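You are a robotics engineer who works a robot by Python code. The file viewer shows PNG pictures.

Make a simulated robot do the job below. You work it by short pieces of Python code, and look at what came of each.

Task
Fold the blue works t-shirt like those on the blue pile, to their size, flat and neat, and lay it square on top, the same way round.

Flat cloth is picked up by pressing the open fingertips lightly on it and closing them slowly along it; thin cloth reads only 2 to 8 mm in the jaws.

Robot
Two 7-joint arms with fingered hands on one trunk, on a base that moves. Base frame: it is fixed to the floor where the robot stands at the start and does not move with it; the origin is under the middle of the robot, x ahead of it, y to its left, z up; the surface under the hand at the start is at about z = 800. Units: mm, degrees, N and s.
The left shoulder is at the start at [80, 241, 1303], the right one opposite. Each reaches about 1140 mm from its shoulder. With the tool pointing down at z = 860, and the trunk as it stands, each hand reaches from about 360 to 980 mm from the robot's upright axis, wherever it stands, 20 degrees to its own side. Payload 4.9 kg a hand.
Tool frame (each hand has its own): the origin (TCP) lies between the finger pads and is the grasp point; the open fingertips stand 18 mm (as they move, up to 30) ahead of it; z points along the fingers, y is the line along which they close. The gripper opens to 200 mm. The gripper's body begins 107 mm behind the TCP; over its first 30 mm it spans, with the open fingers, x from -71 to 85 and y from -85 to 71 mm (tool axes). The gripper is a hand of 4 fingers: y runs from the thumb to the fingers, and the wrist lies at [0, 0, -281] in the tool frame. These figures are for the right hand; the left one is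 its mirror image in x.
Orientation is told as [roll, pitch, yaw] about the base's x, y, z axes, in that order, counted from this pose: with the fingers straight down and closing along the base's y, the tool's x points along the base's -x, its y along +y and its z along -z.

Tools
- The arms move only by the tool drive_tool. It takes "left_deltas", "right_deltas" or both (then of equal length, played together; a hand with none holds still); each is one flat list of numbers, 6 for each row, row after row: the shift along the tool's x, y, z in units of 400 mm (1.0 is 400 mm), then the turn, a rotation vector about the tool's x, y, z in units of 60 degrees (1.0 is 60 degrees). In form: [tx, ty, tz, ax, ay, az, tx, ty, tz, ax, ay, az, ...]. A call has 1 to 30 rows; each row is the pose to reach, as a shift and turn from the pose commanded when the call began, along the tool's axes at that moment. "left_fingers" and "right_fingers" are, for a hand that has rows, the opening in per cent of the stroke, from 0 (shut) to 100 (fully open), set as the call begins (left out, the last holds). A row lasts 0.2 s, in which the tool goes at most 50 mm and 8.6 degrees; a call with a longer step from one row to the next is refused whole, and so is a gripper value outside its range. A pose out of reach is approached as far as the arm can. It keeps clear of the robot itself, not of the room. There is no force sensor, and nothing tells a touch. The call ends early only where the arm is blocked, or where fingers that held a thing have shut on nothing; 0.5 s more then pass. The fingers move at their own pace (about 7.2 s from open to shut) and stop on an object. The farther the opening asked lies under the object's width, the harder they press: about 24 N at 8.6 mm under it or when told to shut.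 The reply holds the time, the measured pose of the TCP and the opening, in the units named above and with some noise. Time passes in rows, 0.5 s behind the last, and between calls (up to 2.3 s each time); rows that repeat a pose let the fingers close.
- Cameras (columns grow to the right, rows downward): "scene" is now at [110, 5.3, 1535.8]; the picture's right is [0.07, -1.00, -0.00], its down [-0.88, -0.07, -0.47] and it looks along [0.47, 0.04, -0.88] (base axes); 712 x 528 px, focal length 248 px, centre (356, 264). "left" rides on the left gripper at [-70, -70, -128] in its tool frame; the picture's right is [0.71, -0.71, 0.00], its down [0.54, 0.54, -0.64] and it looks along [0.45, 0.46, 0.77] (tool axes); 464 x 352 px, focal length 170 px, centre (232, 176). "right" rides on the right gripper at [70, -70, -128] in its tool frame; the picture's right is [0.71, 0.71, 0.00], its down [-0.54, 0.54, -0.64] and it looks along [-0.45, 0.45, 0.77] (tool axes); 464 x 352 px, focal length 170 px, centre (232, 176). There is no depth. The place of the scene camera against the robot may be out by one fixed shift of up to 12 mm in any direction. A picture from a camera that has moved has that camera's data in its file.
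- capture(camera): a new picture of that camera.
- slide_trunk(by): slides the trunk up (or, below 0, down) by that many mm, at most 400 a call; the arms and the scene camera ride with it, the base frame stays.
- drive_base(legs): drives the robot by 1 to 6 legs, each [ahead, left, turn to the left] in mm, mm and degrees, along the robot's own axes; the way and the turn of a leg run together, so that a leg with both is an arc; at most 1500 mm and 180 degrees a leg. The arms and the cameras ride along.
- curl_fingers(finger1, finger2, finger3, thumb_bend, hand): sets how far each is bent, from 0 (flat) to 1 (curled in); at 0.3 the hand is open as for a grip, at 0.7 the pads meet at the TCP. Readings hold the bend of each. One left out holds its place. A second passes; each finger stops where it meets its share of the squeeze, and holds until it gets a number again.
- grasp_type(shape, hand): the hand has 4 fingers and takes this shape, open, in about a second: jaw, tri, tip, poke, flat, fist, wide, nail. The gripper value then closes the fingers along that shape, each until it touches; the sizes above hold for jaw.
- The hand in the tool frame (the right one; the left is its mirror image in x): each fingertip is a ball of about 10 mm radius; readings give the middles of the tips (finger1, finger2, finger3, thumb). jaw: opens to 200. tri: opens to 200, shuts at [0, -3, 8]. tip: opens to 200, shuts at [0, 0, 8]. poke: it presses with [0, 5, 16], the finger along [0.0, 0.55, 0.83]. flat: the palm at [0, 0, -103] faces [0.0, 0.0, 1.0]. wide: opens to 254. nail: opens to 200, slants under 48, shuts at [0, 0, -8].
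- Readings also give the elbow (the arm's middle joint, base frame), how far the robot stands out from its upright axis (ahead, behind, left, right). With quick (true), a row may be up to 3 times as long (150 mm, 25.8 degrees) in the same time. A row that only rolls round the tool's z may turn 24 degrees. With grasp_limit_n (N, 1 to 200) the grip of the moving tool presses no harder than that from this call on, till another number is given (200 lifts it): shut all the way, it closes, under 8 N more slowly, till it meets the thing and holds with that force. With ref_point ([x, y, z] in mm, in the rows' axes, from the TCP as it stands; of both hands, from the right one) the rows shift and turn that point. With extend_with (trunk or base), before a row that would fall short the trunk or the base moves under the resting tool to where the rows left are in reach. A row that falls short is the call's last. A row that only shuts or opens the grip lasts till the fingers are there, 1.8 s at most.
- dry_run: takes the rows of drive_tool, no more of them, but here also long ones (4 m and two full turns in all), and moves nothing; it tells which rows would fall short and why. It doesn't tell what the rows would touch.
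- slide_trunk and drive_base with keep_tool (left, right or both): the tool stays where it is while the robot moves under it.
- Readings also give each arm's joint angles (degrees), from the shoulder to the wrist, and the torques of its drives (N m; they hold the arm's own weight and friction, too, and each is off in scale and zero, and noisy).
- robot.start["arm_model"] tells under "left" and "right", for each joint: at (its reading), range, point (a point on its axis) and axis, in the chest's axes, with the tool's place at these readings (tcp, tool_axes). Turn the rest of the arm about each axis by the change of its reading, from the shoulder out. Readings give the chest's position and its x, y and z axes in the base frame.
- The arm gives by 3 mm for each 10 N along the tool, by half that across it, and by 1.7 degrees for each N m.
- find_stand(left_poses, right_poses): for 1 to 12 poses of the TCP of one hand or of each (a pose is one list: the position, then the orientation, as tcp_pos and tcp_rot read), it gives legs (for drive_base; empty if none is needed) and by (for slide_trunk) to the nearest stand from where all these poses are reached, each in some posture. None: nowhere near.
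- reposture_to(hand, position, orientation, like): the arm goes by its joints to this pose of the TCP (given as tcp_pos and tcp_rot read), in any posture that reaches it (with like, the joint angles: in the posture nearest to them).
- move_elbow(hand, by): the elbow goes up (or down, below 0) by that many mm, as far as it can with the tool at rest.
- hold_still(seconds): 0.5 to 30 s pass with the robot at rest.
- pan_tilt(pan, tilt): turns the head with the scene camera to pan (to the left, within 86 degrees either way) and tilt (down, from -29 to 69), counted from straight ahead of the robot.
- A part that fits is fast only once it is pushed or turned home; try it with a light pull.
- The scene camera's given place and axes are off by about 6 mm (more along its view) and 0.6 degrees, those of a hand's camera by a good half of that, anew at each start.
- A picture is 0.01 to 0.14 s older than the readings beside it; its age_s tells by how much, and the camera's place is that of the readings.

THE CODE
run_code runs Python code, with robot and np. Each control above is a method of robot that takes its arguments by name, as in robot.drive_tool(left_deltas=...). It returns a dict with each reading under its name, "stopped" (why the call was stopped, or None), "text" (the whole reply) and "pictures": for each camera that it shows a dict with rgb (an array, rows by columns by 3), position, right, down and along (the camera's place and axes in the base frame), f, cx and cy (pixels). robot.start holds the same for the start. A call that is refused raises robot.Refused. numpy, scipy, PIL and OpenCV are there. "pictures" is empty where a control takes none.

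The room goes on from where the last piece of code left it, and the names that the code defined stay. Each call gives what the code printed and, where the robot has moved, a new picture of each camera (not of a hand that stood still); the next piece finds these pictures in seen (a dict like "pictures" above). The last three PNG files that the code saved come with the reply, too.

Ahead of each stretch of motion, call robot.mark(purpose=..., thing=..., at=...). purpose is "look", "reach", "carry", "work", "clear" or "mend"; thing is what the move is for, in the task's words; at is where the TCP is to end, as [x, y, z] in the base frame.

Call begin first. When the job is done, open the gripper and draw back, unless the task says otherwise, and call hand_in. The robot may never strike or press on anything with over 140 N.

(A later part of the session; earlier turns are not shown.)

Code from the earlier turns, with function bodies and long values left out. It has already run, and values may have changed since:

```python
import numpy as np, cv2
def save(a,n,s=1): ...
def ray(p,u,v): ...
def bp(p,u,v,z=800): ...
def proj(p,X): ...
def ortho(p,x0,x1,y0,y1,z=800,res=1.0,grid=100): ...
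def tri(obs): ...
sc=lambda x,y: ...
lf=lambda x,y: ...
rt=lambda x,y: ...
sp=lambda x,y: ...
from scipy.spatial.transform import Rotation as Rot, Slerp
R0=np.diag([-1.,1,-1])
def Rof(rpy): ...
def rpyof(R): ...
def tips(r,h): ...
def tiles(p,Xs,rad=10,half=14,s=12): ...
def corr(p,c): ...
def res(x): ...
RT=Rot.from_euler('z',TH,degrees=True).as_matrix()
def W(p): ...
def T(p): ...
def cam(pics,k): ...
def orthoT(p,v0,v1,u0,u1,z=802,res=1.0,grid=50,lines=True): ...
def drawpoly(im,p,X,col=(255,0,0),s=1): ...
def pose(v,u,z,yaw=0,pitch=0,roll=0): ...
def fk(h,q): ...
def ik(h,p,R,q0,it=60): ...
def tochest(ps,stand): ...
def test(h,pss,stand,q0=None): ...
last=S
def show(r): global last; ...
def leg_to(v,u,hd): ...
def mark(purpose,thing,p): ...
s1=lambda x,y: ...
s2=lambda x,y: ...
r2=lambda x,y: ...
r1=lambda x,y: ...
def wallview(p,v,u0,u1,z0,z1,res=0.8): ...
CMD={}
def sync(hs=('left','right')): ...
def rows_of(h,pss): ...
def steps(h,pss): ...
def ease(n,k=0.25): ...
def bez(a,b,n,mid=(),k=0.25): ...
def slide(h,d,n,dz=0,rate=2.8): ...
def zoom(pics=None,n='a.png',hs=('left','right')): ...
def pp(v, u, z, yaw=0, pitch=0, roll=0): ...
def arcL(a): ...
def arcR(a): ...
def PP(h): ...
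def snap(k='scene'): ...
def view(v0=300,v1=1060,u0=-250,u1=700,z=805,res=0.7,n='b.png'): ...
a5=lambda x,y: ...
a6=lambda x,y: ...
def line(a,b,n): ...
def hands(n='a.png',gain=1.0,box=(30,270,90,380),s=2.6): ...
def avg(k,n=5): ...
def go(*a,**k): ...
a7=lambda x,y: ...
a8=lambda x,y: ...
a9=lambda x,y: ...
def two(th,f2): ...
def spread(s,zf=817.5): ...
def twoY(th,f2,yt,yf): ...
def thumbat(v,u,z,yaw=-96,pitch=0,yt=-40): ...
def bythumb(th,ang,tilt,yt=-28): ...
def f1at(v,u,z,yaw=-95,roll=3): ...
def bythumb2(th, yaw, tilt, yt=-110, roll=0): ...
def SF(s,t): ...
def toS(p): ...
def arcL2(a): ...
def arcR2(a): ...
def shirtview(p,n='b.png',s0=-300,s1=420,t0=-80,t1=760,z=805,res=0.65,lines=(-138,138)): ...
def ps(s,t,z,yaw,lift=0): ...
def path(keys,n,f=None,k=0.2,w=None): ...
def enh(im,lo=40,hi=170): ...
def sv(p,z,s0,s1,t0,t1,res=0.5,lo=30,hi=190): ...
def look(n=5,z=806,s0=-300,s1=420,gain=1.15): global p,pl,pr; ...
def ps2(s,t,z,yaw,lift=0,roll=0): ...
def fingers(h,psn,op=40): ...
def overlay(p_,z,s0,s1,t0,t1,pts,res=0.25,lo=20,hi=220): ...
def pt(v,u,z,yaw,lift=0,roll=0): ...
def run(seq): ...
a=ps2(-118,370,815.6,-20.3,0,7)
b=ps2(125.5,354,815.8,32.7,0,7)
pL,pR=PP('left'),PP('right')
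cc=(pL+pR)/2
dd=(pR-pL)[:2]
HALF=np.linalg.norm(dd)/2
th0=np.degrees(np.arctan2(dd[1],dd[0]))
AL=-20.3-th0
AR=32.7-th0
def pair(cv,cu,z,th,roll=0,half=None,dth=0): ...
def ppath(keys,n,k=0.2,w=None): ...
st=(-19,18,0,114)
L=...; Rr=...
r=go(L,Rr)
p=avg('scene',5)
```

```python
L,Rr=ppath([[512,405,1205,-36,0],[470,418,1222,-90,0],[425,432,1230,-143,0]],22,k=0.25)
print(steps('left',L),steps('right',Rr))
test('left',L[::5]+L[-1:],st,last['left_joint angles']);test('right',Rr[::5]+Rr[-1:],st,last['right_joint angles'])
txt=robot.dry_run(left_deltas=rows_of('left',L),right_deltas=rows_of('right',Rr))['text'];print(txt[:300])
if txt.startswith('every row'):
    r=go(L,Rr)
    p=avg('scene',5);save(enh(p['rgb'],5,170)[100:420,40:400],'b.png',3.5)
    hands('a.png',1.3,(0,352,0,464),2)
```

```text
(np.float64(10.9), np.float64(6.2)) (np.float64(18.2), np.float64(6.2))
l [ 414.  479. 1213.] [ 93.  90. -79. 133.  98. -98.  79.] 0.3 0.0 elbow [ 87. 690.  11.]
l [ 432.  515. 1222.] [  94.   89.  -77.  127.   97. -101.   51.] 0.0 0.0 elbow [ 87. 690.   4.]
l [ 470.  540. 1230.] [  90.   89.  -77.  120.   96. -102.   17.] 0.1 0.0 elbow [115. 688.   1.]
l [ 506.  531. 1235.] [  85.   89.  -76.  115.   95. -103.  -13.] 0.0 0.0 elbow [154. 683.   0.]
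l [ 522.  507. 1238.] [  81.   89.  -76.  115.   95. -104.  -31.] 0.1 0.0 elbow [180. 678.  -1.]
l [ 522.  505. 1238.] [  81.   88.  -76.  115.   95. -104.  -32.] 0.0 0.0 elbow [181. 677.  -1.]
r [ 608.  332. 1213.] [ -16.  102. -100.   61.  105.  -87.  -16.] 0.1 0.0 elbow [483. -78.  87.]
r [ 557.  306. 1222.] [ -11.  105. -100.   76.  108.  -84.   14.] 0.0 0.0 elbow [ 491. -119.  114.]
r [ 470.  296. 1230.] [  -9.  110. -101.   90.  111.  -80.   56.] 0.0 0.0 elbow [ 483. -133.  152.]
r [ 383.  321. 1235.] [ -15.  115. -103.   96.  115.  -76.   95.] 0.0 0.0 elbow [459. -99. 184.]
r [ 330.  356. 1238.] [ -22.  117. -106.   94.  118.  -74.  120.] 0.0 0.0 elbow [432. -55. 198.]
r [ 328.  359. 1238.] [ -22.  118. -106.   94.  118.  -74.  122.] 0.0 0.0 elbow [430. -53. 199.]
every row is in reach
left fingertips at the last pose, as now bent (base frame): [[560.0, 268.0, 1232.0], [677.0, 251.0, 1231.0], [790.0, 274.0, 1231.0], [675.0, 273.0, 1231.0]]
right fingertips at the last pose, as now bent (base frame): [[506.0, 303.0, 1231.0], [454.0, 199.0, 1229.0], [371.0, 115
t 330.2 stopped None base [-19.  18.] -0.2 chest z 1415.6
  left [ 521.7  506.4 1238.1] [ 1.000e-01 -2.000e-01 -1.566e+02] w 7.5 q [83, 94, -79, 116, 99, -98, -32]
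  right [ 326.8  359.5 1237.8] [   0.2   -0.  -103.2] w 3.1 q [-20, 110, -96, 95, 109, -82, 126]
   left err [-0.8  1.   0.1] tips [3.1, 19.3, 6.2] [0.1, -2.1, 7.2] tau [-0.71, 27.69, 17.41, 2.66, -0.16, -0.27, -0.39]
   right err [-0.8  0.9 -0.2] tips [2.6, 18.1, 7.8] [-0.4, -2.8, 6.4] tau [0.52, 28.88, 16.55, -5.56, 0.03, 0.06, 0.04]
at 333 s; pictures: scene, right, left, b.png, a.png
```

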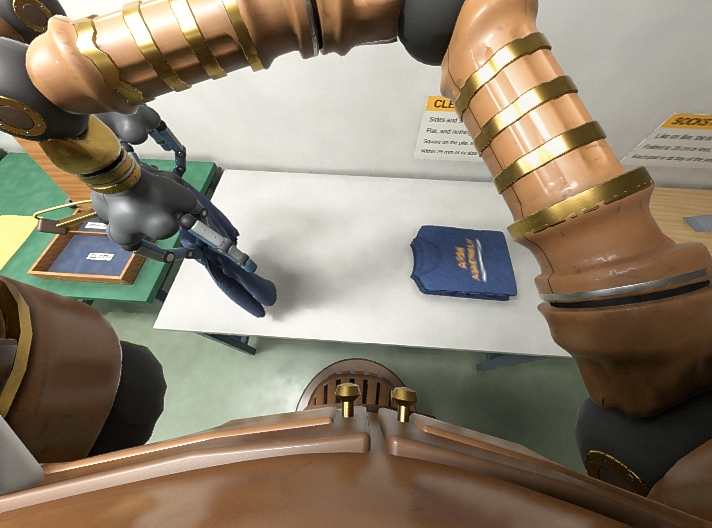

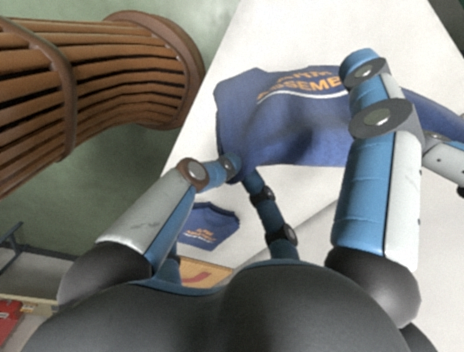

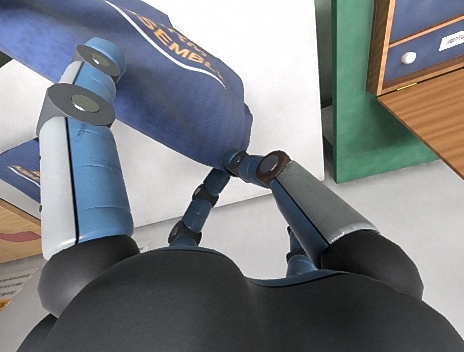

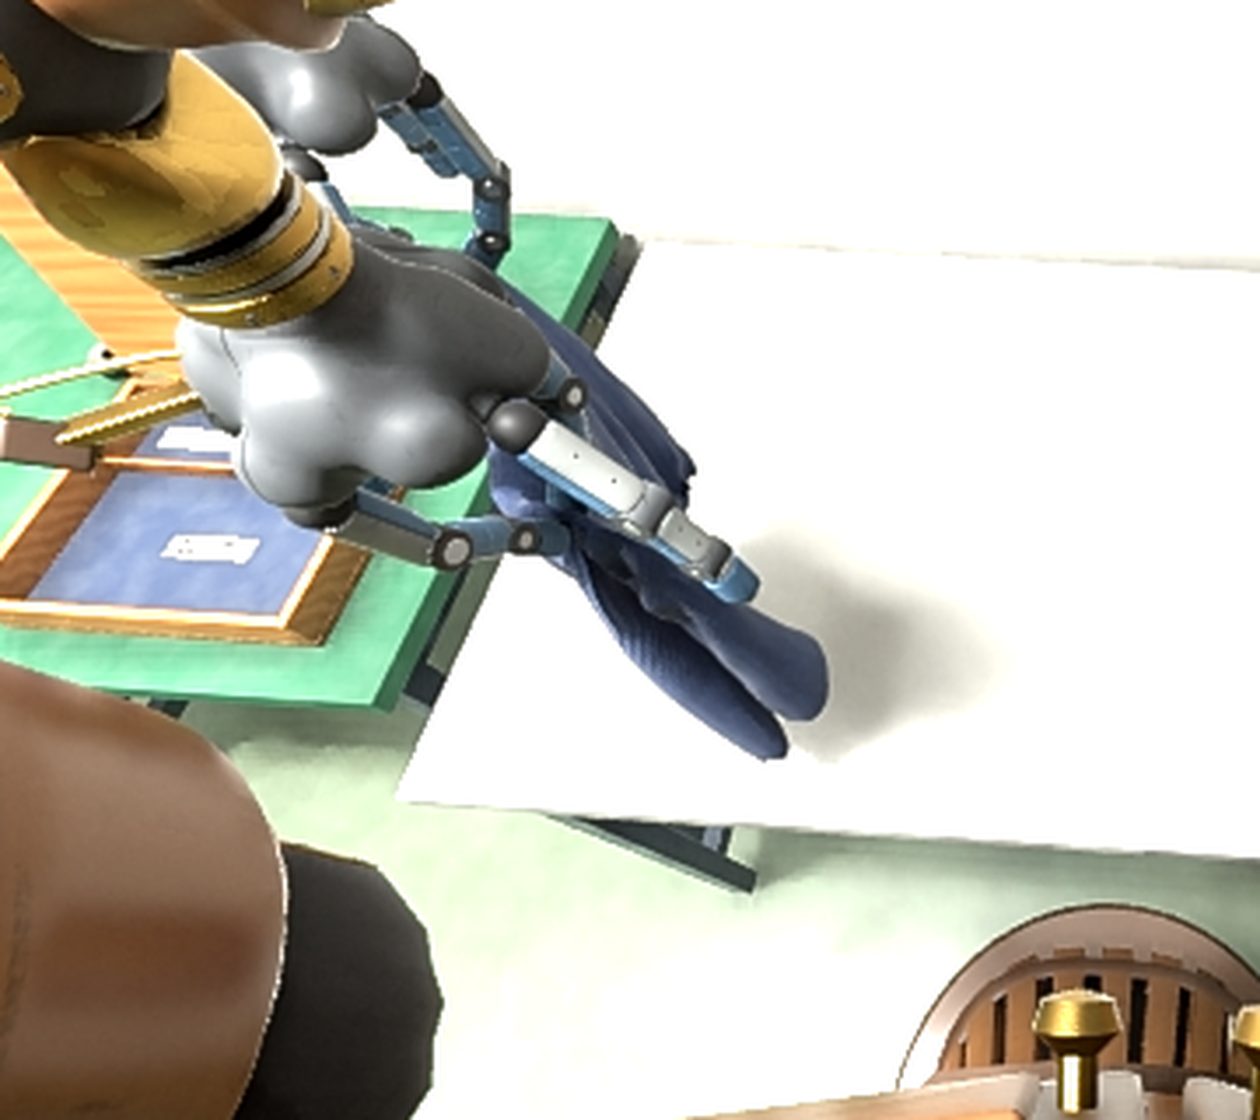

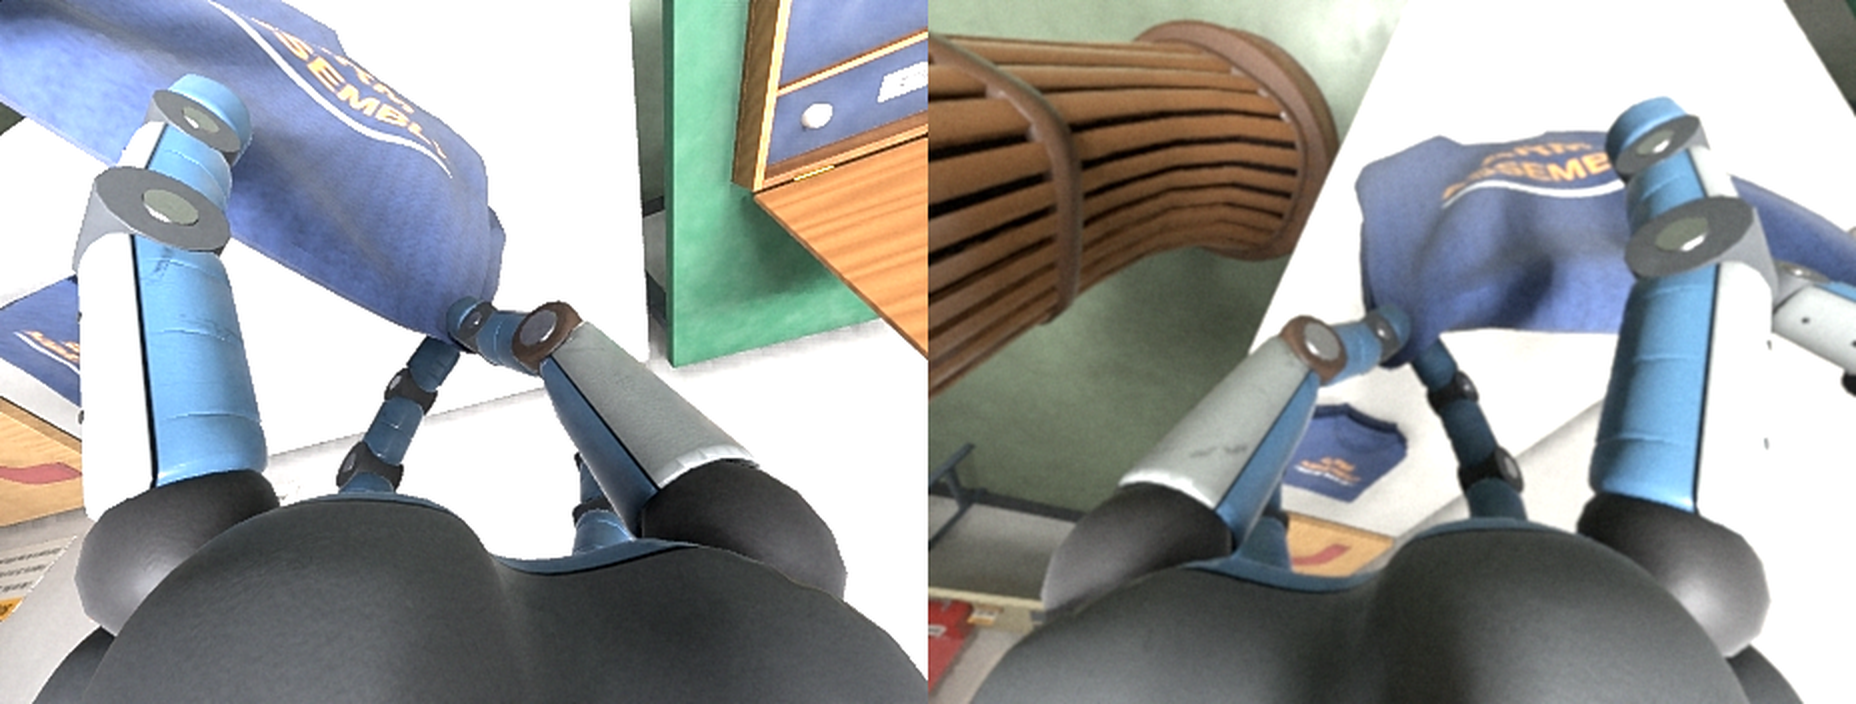

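```python
mark('carry','folded blue works t-shirt',[696,-488,885])
r=show(robot.drive_base(legs=[leg_to(15,-300,-30)]));sync()
print(r['left_fingertips'],r['right_fingertips'])
pL,pR=PP('left'),PP('right');cc=(pL+pR)/2;dd=(pR-pL)[:2];th1=np.degrees(np.arctan2(dd[1],dd[0]));print(cc,np.linalg.norm(dd)/2,th1)
p=avg('scene',5);P_h=p;save(enh(p['rgb'],5,200),'b.png',2)
hands('a.png',1.3,(0,352,0,464),2)
```

```text
t 336.2 stopped None base [  14. -302.] -30.8 chest z 1415.6
  left [ 722.9 -160.  1237.9] [ 0.000e+00 -1.000e-01  1.732e+02] w 7.5 q [83, 94, -79, 116, 99, -98, -32]
  right [ 480.6 -188.3 1238. ] [ 1.000e-01  2.000e-01 -1.336e+02] w 3.1 q [-20, 110, -96, 96, 109, -82, 126]
[[-114.7, 0.2, 6.4], [3.1, 19.3, 6.2], [115.3, 0.7, 6.5], [0.1, -2.1, 7.2]] [[116.2, 0.0, 6.2], [2.6, 18.1, 7.8], [-116.6, -0.2, 6.8], [-0.4, -2.8, 6.4]]
[ 601.7424573  -174.11266823 1229.95003655] 121.97018113151897 -173.34791944028768
at 339 s; pictures: scene, right, left, b.png, a.png
```

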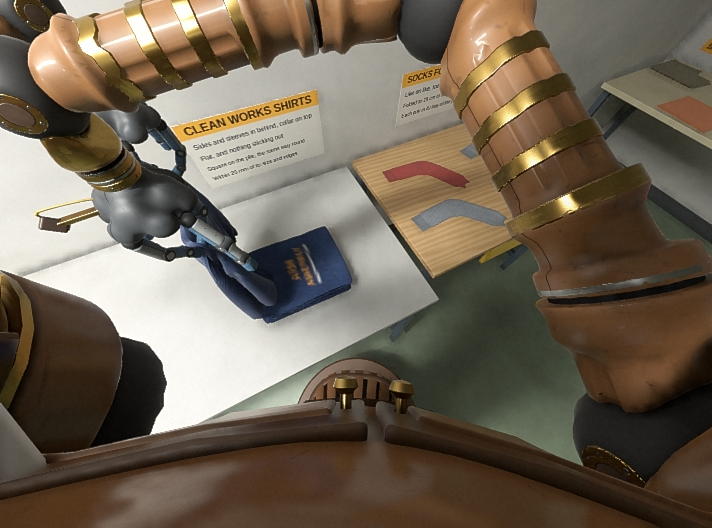

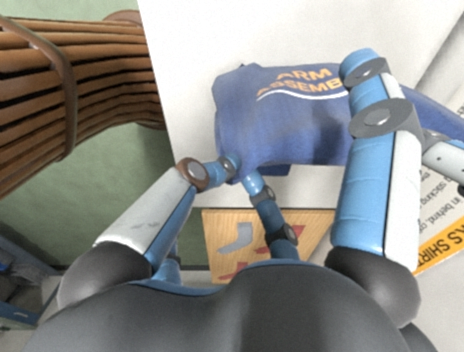

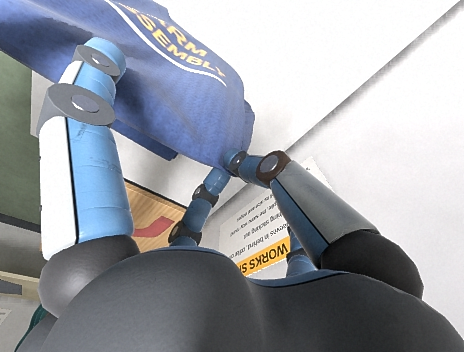

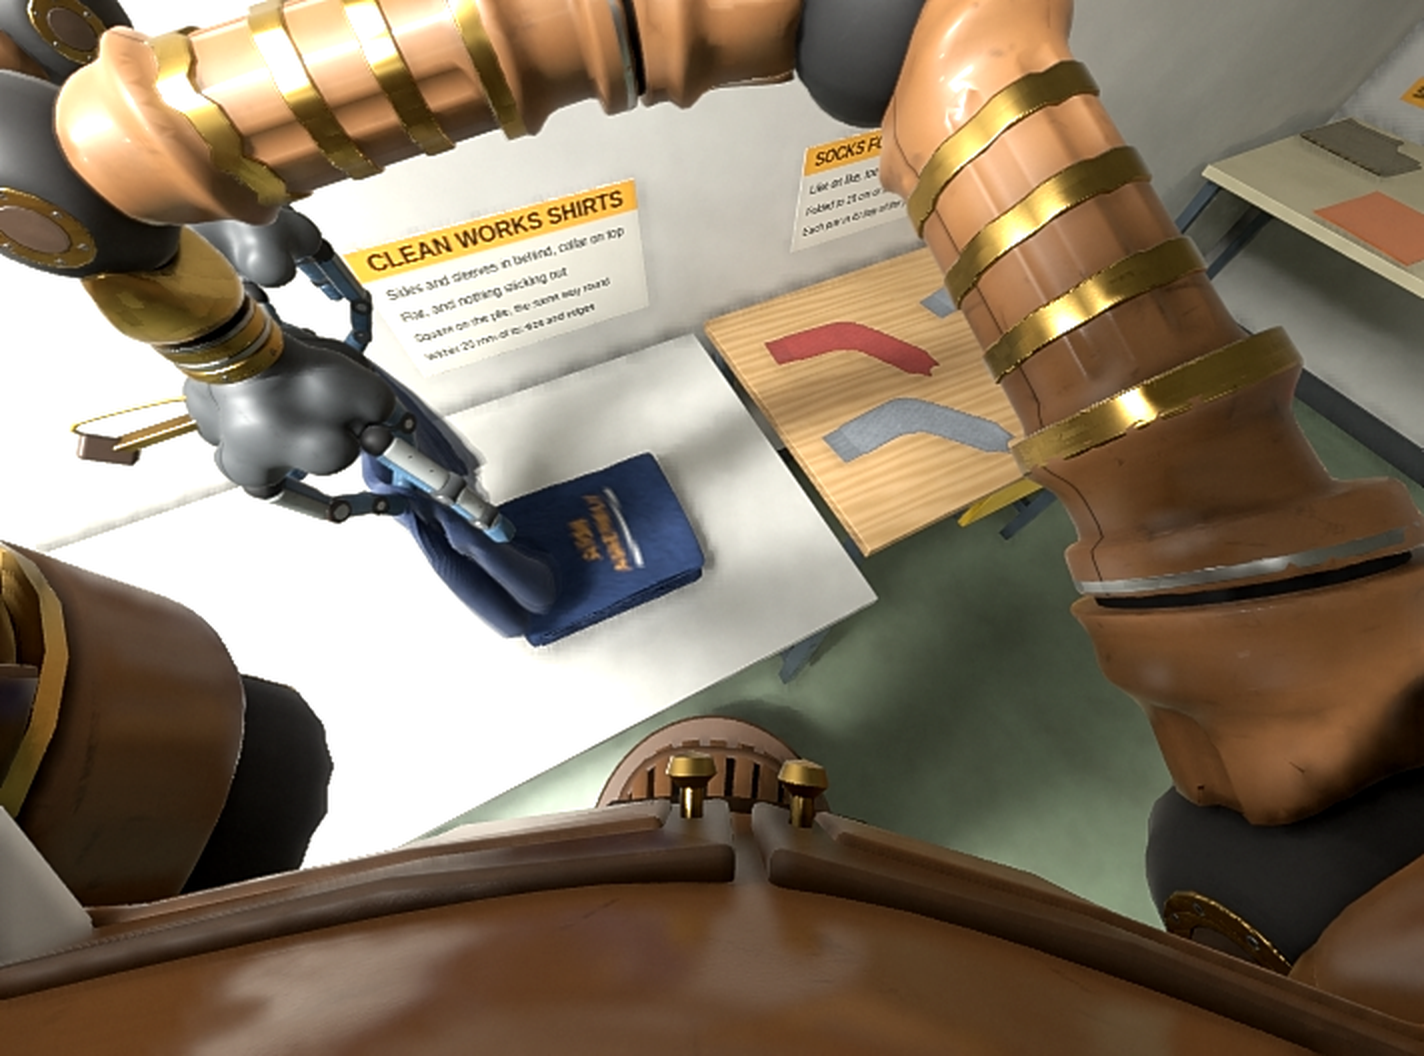

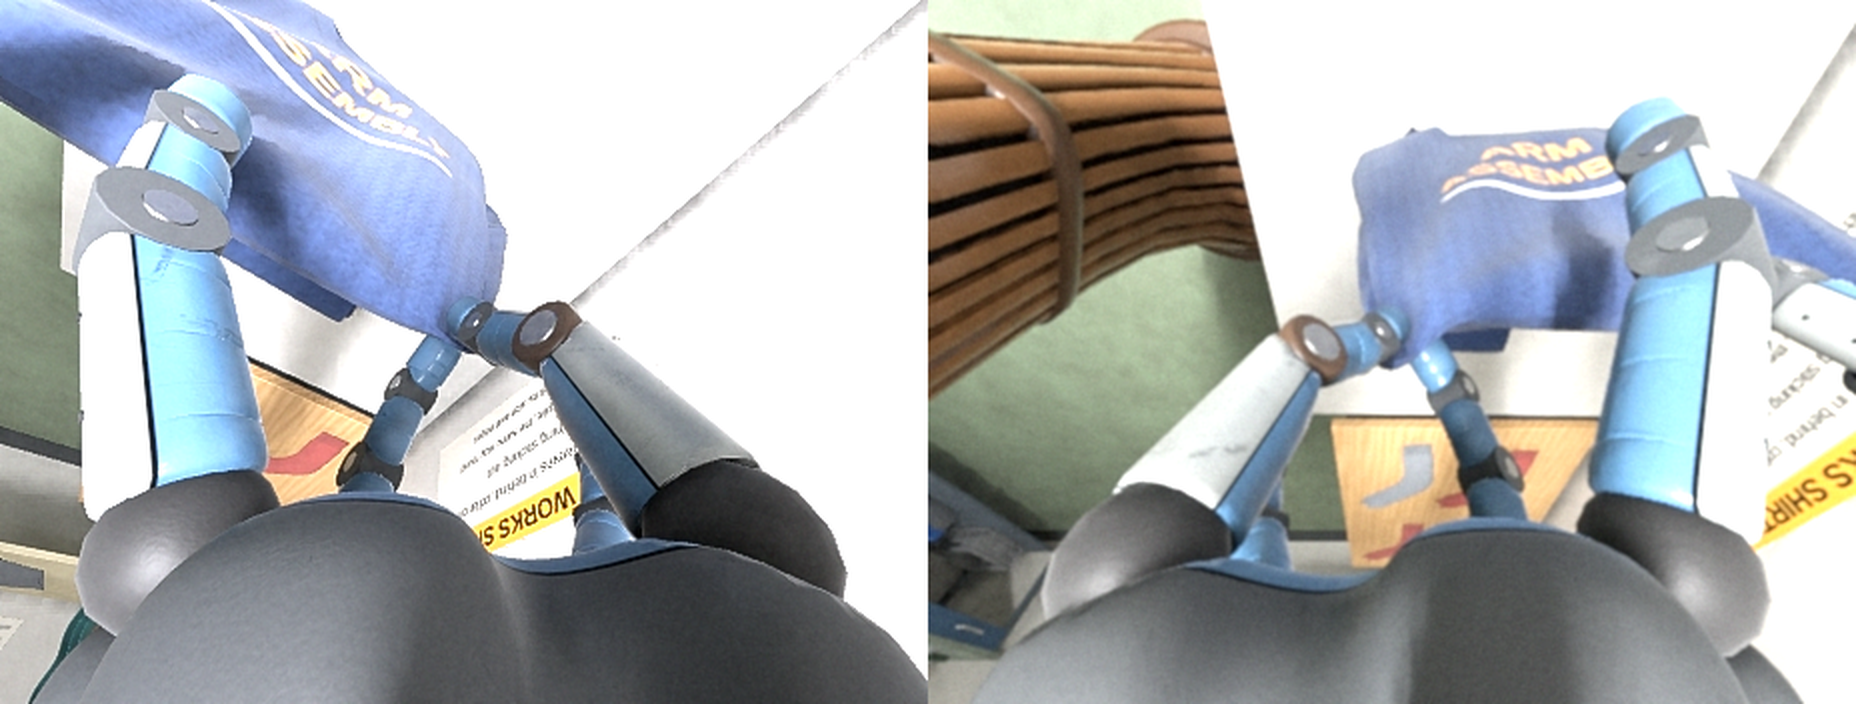

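```python
p=avg('scene',8);pr=avg('right',5);pl=avg('left',5)
q=dict(p);q['rgb']=enh(p['rgb'],5,200)
save(np.hstack([orthoT(q,380,760,-560,-100,z=z,res=0.5) for z in (852,802)]),'b.png')
save(enh(p['rgb'],5,140)[230:335,195:300],'a.png',10)
save(np.hstack([cv2.resize(pr['rgb'][40:190,195:345],None,fx=6,fy=6,interpolation=cv2.INTER_CUBIC),cv2.resize(pl['rgb'][0:150,120:270],None,fx=6,fy=6,interpolation=cv2.INTER_CUBIC)]),'c.png')
print(T(p['position']),T(pr['position']),T(pl['position']))
```

```text
[ 114.67874449 -352.31358561 1651.35929102] [ 474.45634653  -85.27063205 1363.86349717] [ 663.57498379  -80.91244838 1365.39145882]
at 340 s; pictures: b.png, a.png, c.png
```

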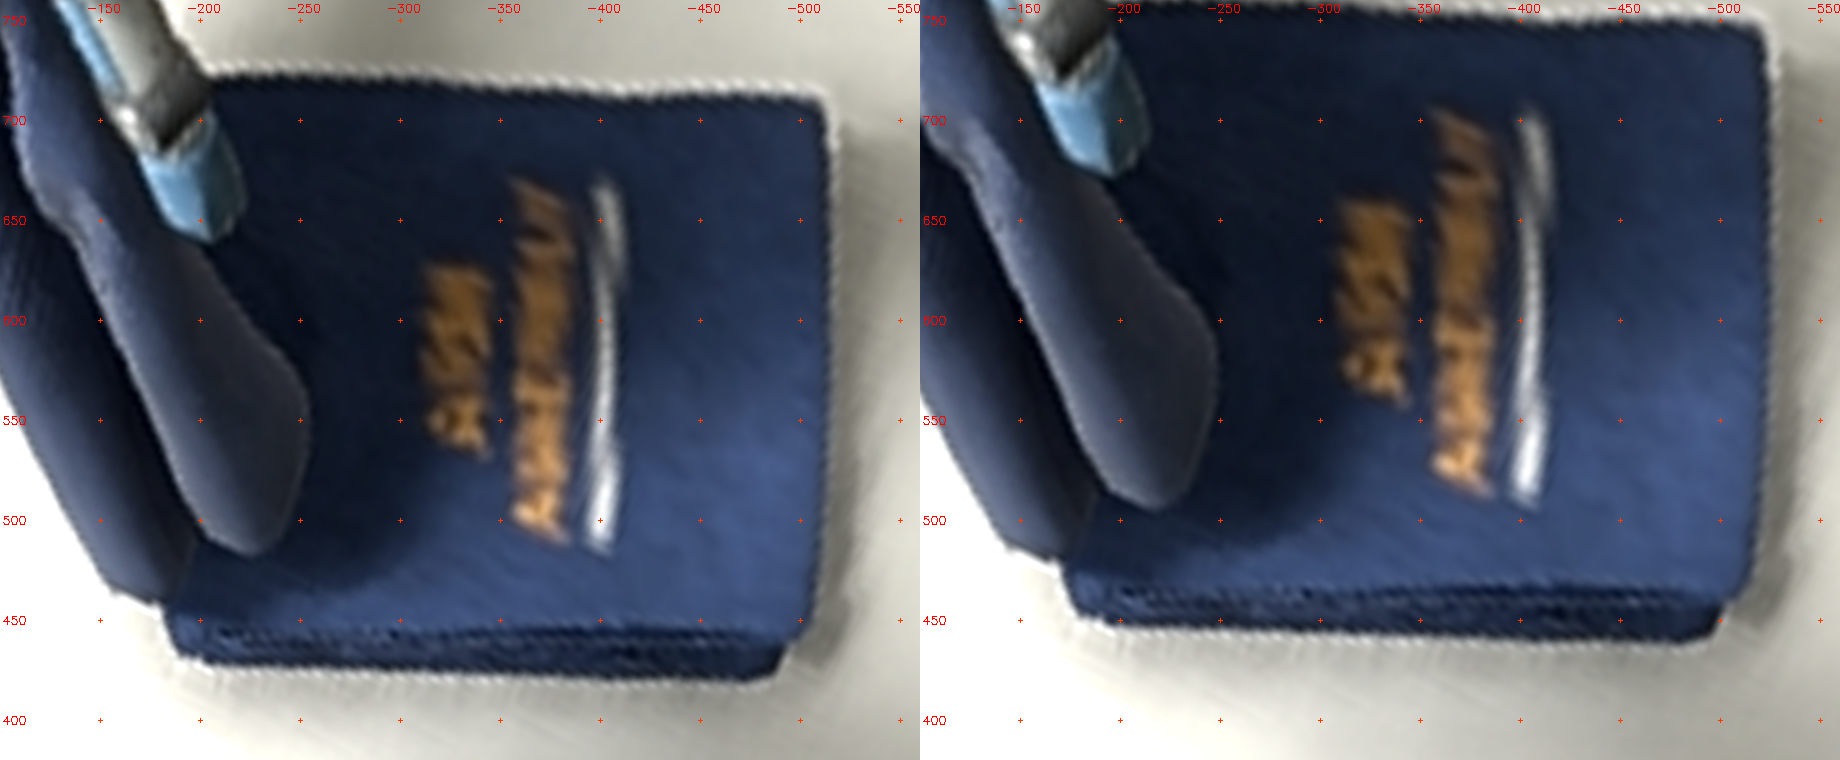

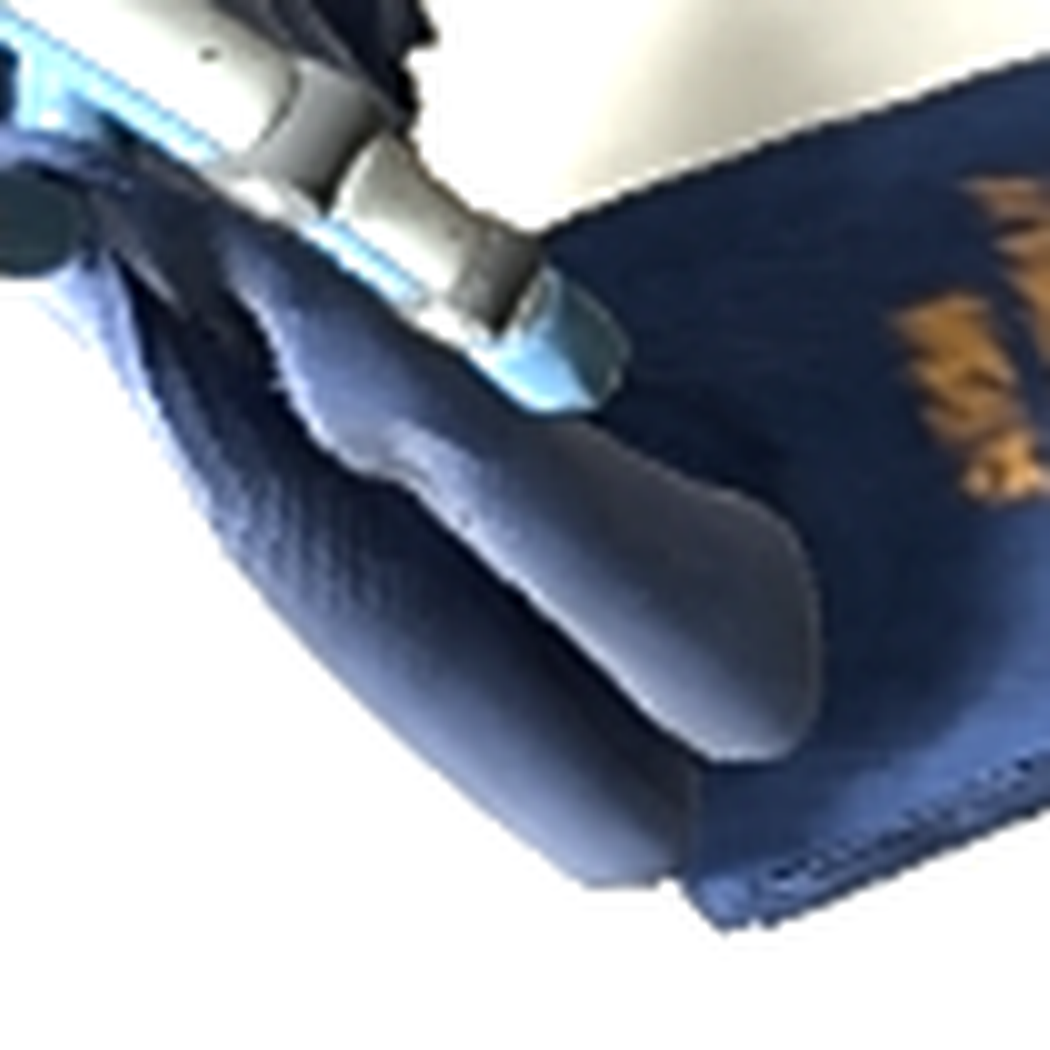

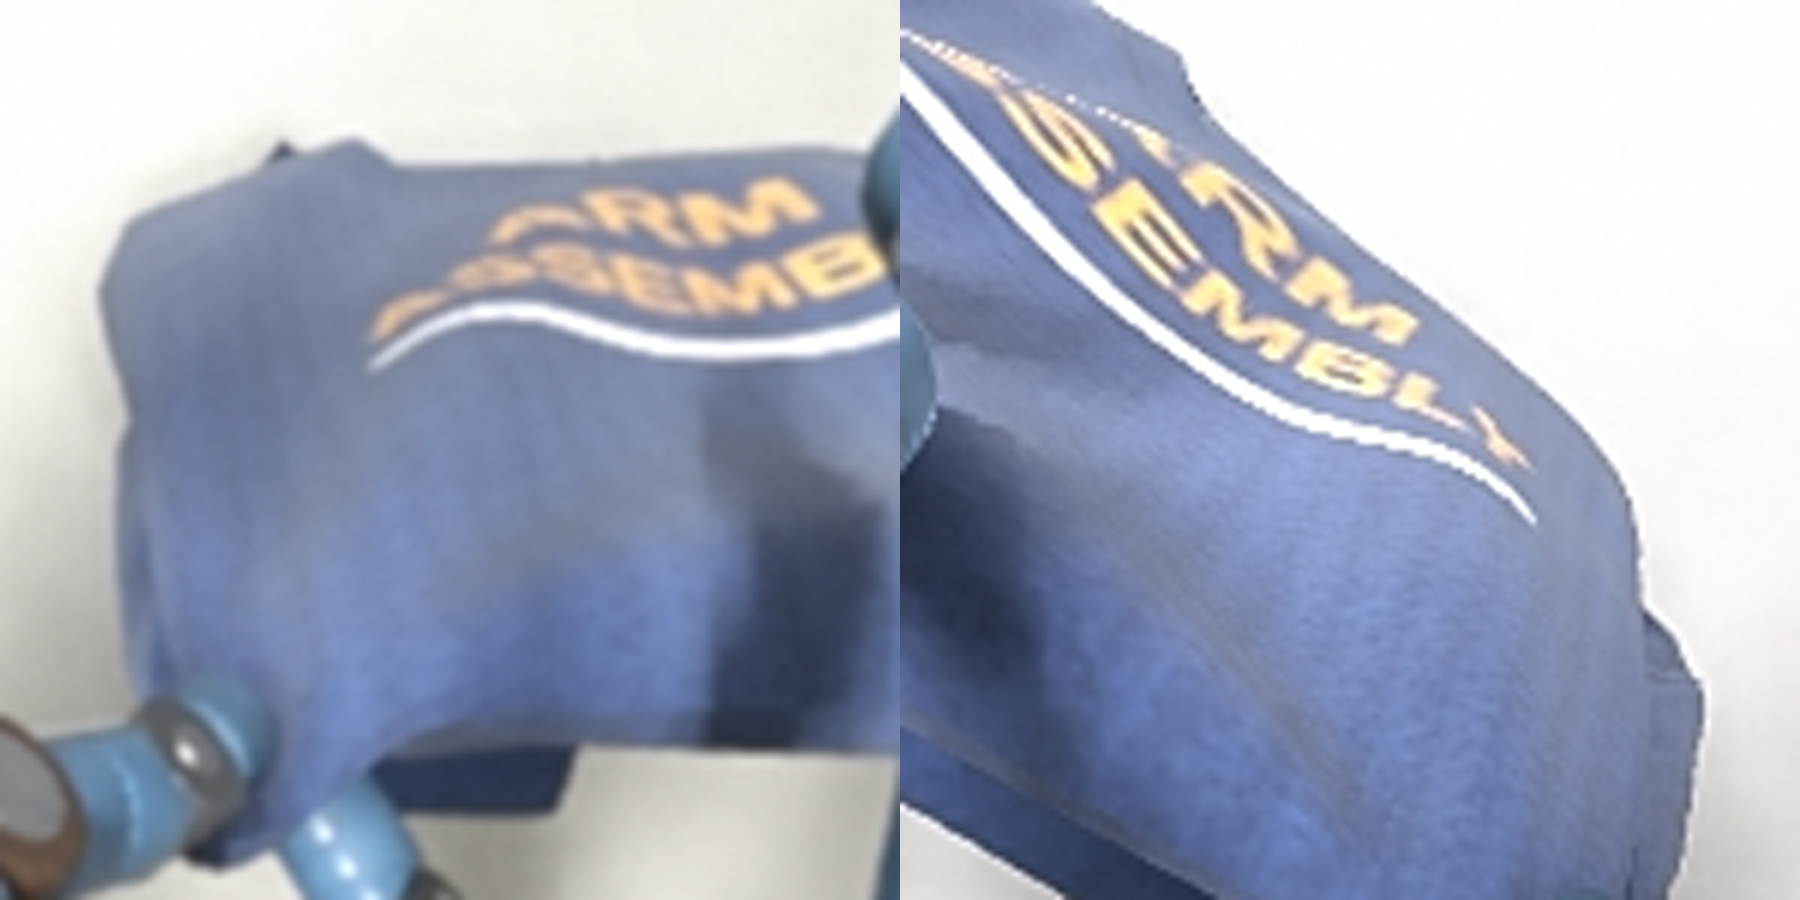

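```python
X,e=tri([(p,195+590/10,230+885/10),(pr,195+130/6,40+220/6)]);print('near shoulder',T(X).round(),e)
X,e=tri([(pl,120+278/6,52/6),(pr,195+355/6,40+140/6)]);print('near collar tip',T(X).round(),e)
X,e=tri([(pl,120+632/6,522/6),(pr,195+370/6,40+372/6)]);print('(bad pair)',T(X).round(),e)
X,e=tri([(pl,120+(1480-900)/6*0+120*0+ (1385-900)/6,345/6),(pr,195+815/6,40+212/6)]);print('M end',T(X).round(),e)
for z in (880,900,920): print(z,'hem corner',T(bp(p,195+745/10,230+760/10,z)).round(),'flap',T(bp(p,195+800/10,230+530/10,z)).round())
```

```text
near shoulder [ 443. -165.  902.] [array([-0.7,  1.2]), array([1.1, 1.5])]
near collar tip [ 531. -137.  867.] [array([ 0. , -0.1]), array([-0. ,  0.1])]
(bad pair) [ 664. -263.  620.] [array([-21.9,  -6.5]), array([20.8, -8.5])]
M end [ 643. -135. 1036.] [array([ 0.4, -0.7]), array([-0.2,  0.8])]
880 hem corner [ 474. -218.  880.] flap [ 544. -259.  880.]
900 hem corner [ 465. -222.  900.] flap [ 533. -262.  900.]
920 hem corner [ 455. -225.  920.] flap [ 522. -264.  920.]
at 340 s; pictures: none, as the robot has not moved
```

```python
keys=[[cc[0],cc[1],1230,th1,0],[585,-128,1210,-180,0],[580,-138,1183,-181,-2],[579,-190,1158,-181,-6],[578,-255,1106,-181,-10]]
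L,Rr=ppath(keys,18,k=0.2,w=[0,.3,.48,.72,1])
print(steps('left',L),steps('right',Rr))
st=(14,-302,-30.8,113);test('left',L[::4]+L[-1:],st,last['left_joint angles']);test('right',Rr[::4]+Rr[-1:],st,last['right_joint angles'])
txt=robot.dry_run(left_deltas=rows_of('left',L),right_deltas=rows_of('right',Rr))['text'];print(txt[:200])
def look2(z=870):
    global p,pl,pr
    p=avg('scene',6);pl=avg('left',3);pr=avg('right',3);q=dict(p);q['rgb']=enh(p['rgb'],5,200)
    save(orthoT(q,380,780,-580,-60,z=z,res=0.42),'b.png');save(q['rgb'][170:350,180:400],'c.png',6)
    save(np.hstack([pl['rgb'],pr['rgb']]),'a.png',2)
if txt.startswith('every row'):
    r=go(L,Rr);look2(855)
```

```text
(np.float64(20.0), np.float64(1.6)) (np.float64(20.0), np.float64(1.6))
l [ 722. -157. 1238.] [ 83.  94. -79. 116.  98. -98. -33.] 0.1 0.0 elbow [165. 679.  39.]
l [ 710. -129. 1224.] [ 87.  92. -80. 119.  97. -98. -40.] 0.0 0.0 elbow [135. 685.  26.]
l [ 702. -143. 1189.] [ 86.  91. -84. 121.  93. -97. -38.] 0.0 0.0 elbow [150. 684.  14.]
l [ 701. -203. 1160.] [ 76.  92. -88. 120.  90. -97. -30.] 0.0 0.0 elbow [223. 664.  14.]
l [ 700. -255. 1117.] [ 67.  90. -93. 117.  87. -97. -24.] 0.0 0.0 elbow [284. 638.  -1.]
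l [ 700. -259. 1114.] [ 67.  90. -94. 117.  87. -97. -24.] 0.0 0.0 elbow [289. 636.  -3.]
r [ 479. -183. 1238.] [-21. 109. -96.  95. 109. -82. 126.] 0.1 0.0 elbow [456. -53. 144.]
r [ 466. -132. 1224.] [-27. 108. -98.  91. 109. -82. 134.] 0.0 0.0 elbow [435. -11. 137.]
r [ 458. -138. 1189.] [ -25.  106. -100.   95.  106.  -77.  138.] 0.0 0.0 elbow [448. -23. 121.]
r [ 457. -199. 1160.] [ -15.  105. -100.  105.  102.  -70.  137.] 0.1 0.0 elbow [484. -92. 108.]
r [ 456. -250. 1117.] [  -7.  102. -102.  111.   98.  -65.  136.] 0.1 0.0 elbow [ 506. -149.   84.]
r [ 456. -254. 1114.] [  -6.  101. -102.  111.   97.  -64.  136.] 0.1 0.0 elbow [ 507. -153.   81.]
every row is in reach
left fingertips at the last pose, as now bent (base frame): [[459.0, -433.0, 1112.0], [542.0, -519.0, 1104.0], [644.0, -570.0, 1102.0], [553.0, -500.0, 1107.0]]
right fingertips 
t 343.7 stopped None base [  14. -302.] -30.6 chest z 1415.9
  left [ 700.4 -255.8 1113.4] [ -9.7  -2.4 166. ] w 7.4 q [67, 90, -93, 117, 87, -97, -23]
  right [ 456.  -252.5 1113.9] [  -7.8    6.  -141.6] w 3.0 q [-6, 102, -102, 111, 97, -65, 136]
   left err [ 0.5  2.7 -0.5] tips [2.3, 19.3, 5.5] [0.1, -2.1, 7.2] tau [0.01, 27.24, 17.1, 3.69, -0.21, -0.63, -0.36]
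   right err [-0.   1.7  0. ] tips [2.8, 18.7, 8.0] [-0.4, -2.8, 6.4] tau [0.14, 27.54, 16.45, -2.45, 0.05, 0.52, 0.02]
at 344 s; pictures: scene, right, left, b.png, c.png, a.png
```

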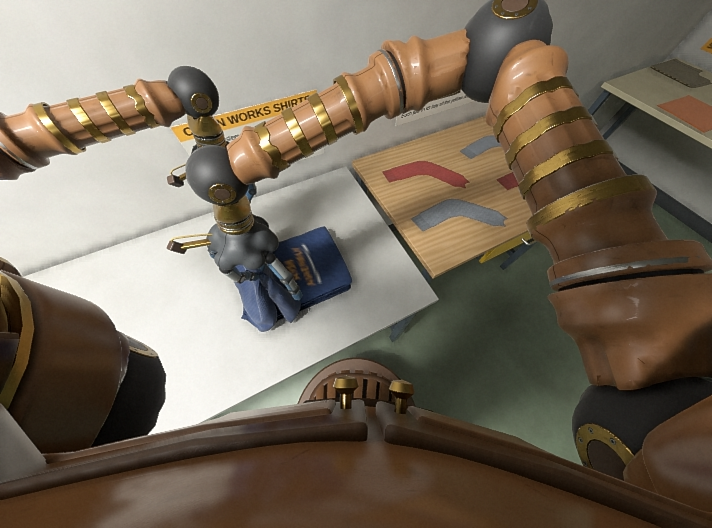

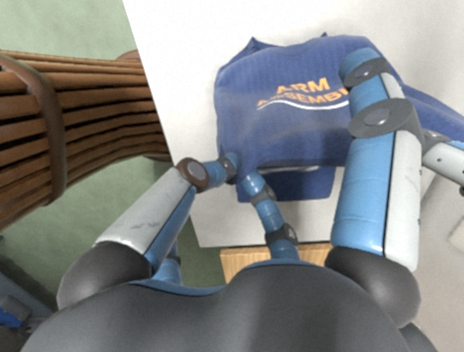

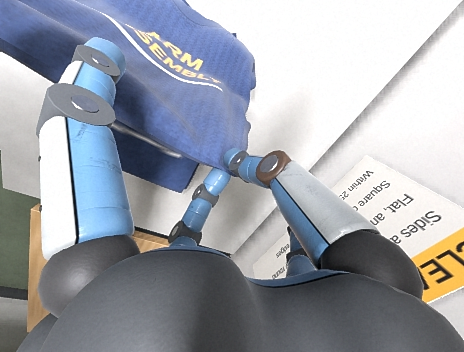

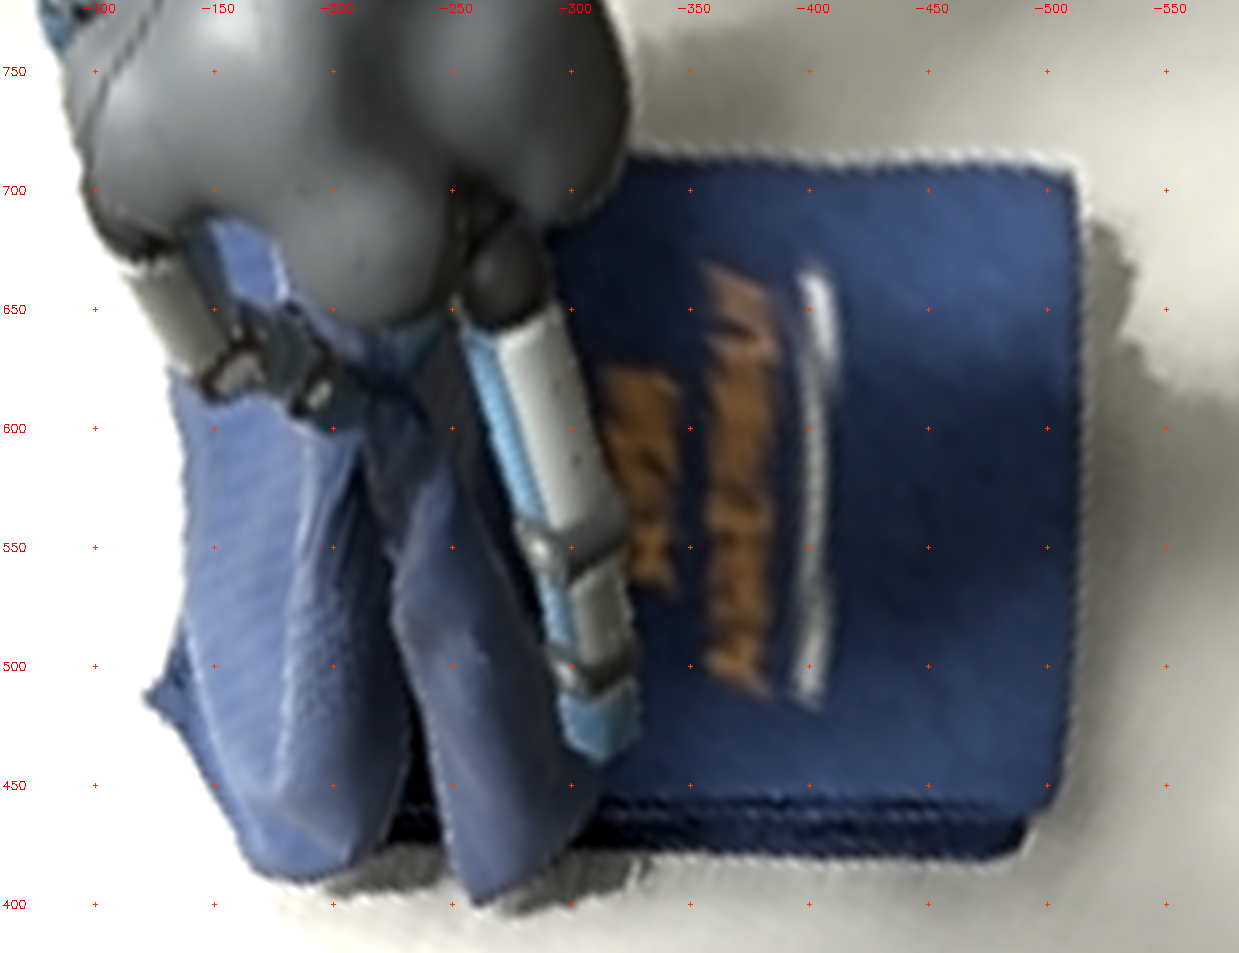

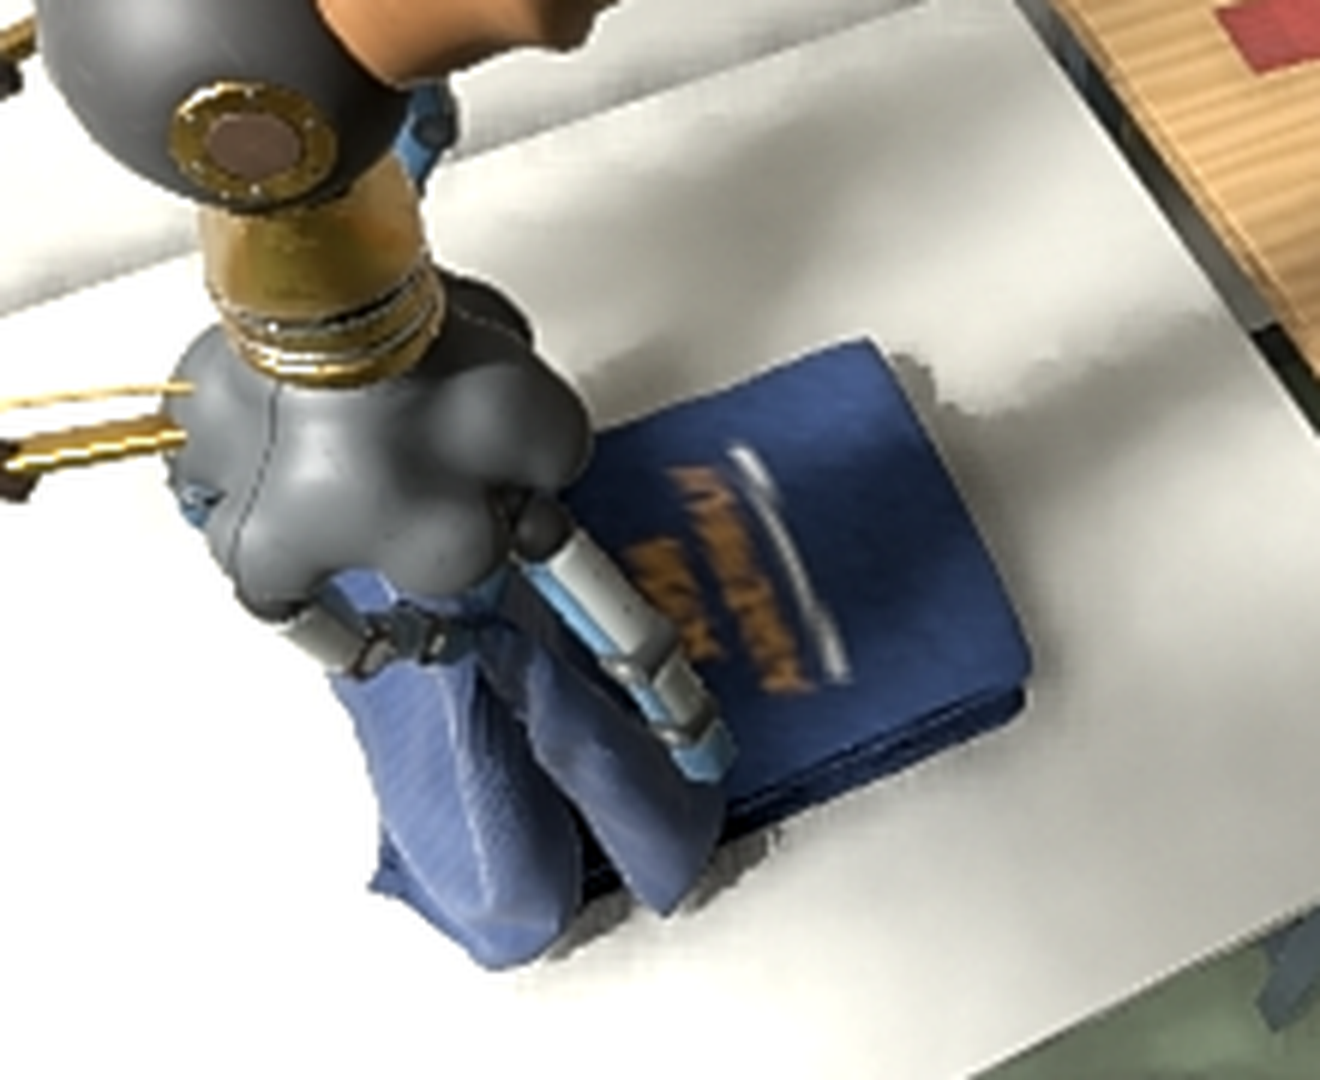

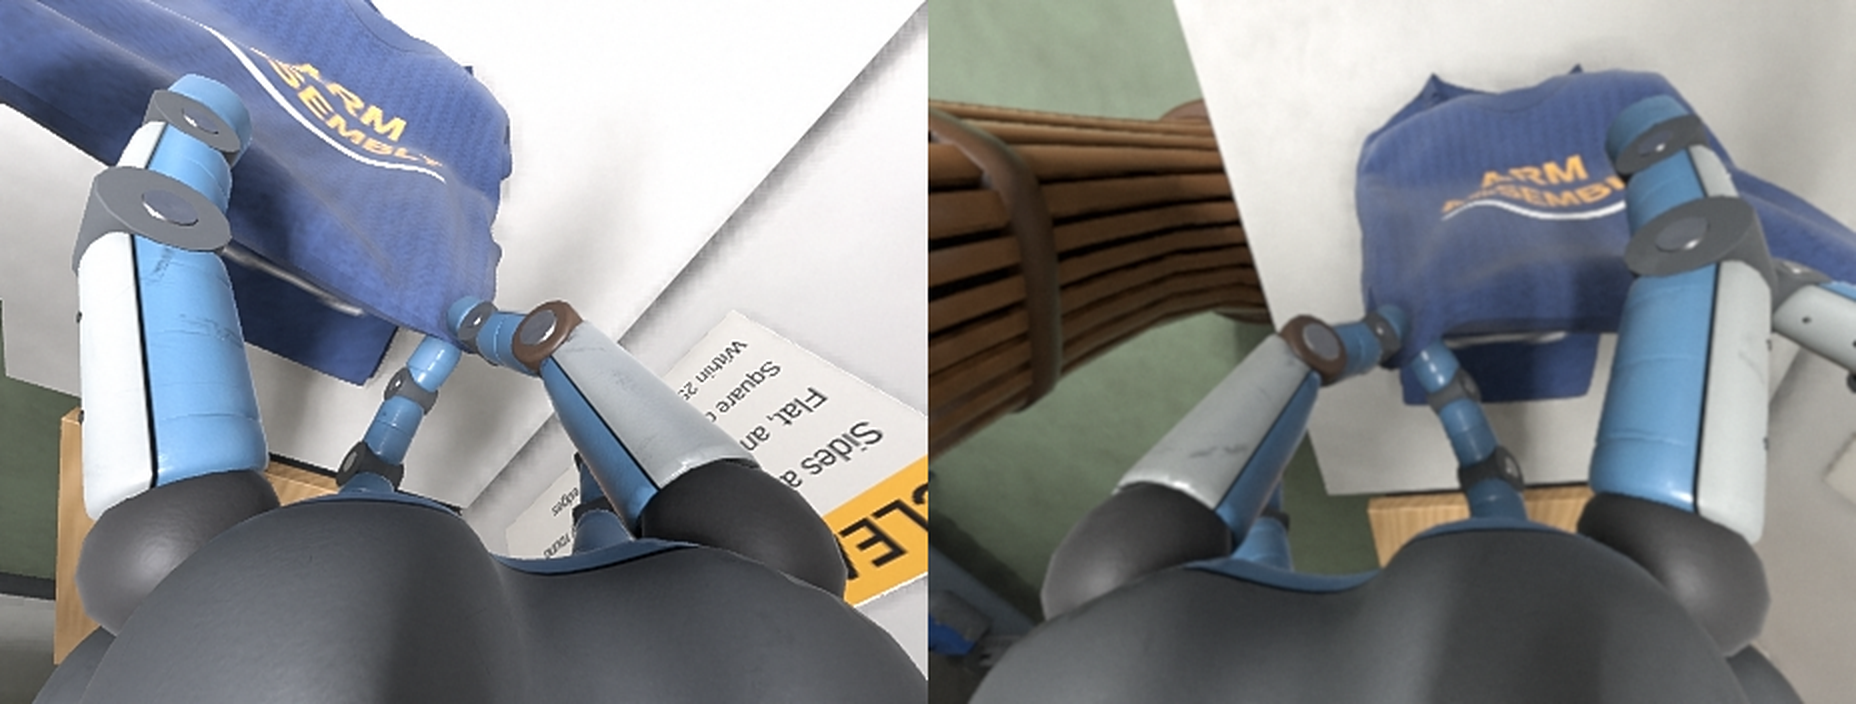

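```python
p=avg('scene',10);pr=avg('right',8);pl=avg('left',8)
save(enh(pr['rgb'],20,200)[10:210,190:400],'a.png',5.5)
save(enh(pl['rgb'],30,220)[0:200,70:280],'c.png',5.5)
save(enh(p['rgb'],5,160)[255:345,225:320],'b.png',11)
print(T(pr['position']),T(pl['position']))
```

```text
[ 463.91794375 -175.06605813 1255.58812607] [ 650.48337518 -195.96455042 1254.08264556]
at 344 s; pictures: a.png, c.png, b.png
```

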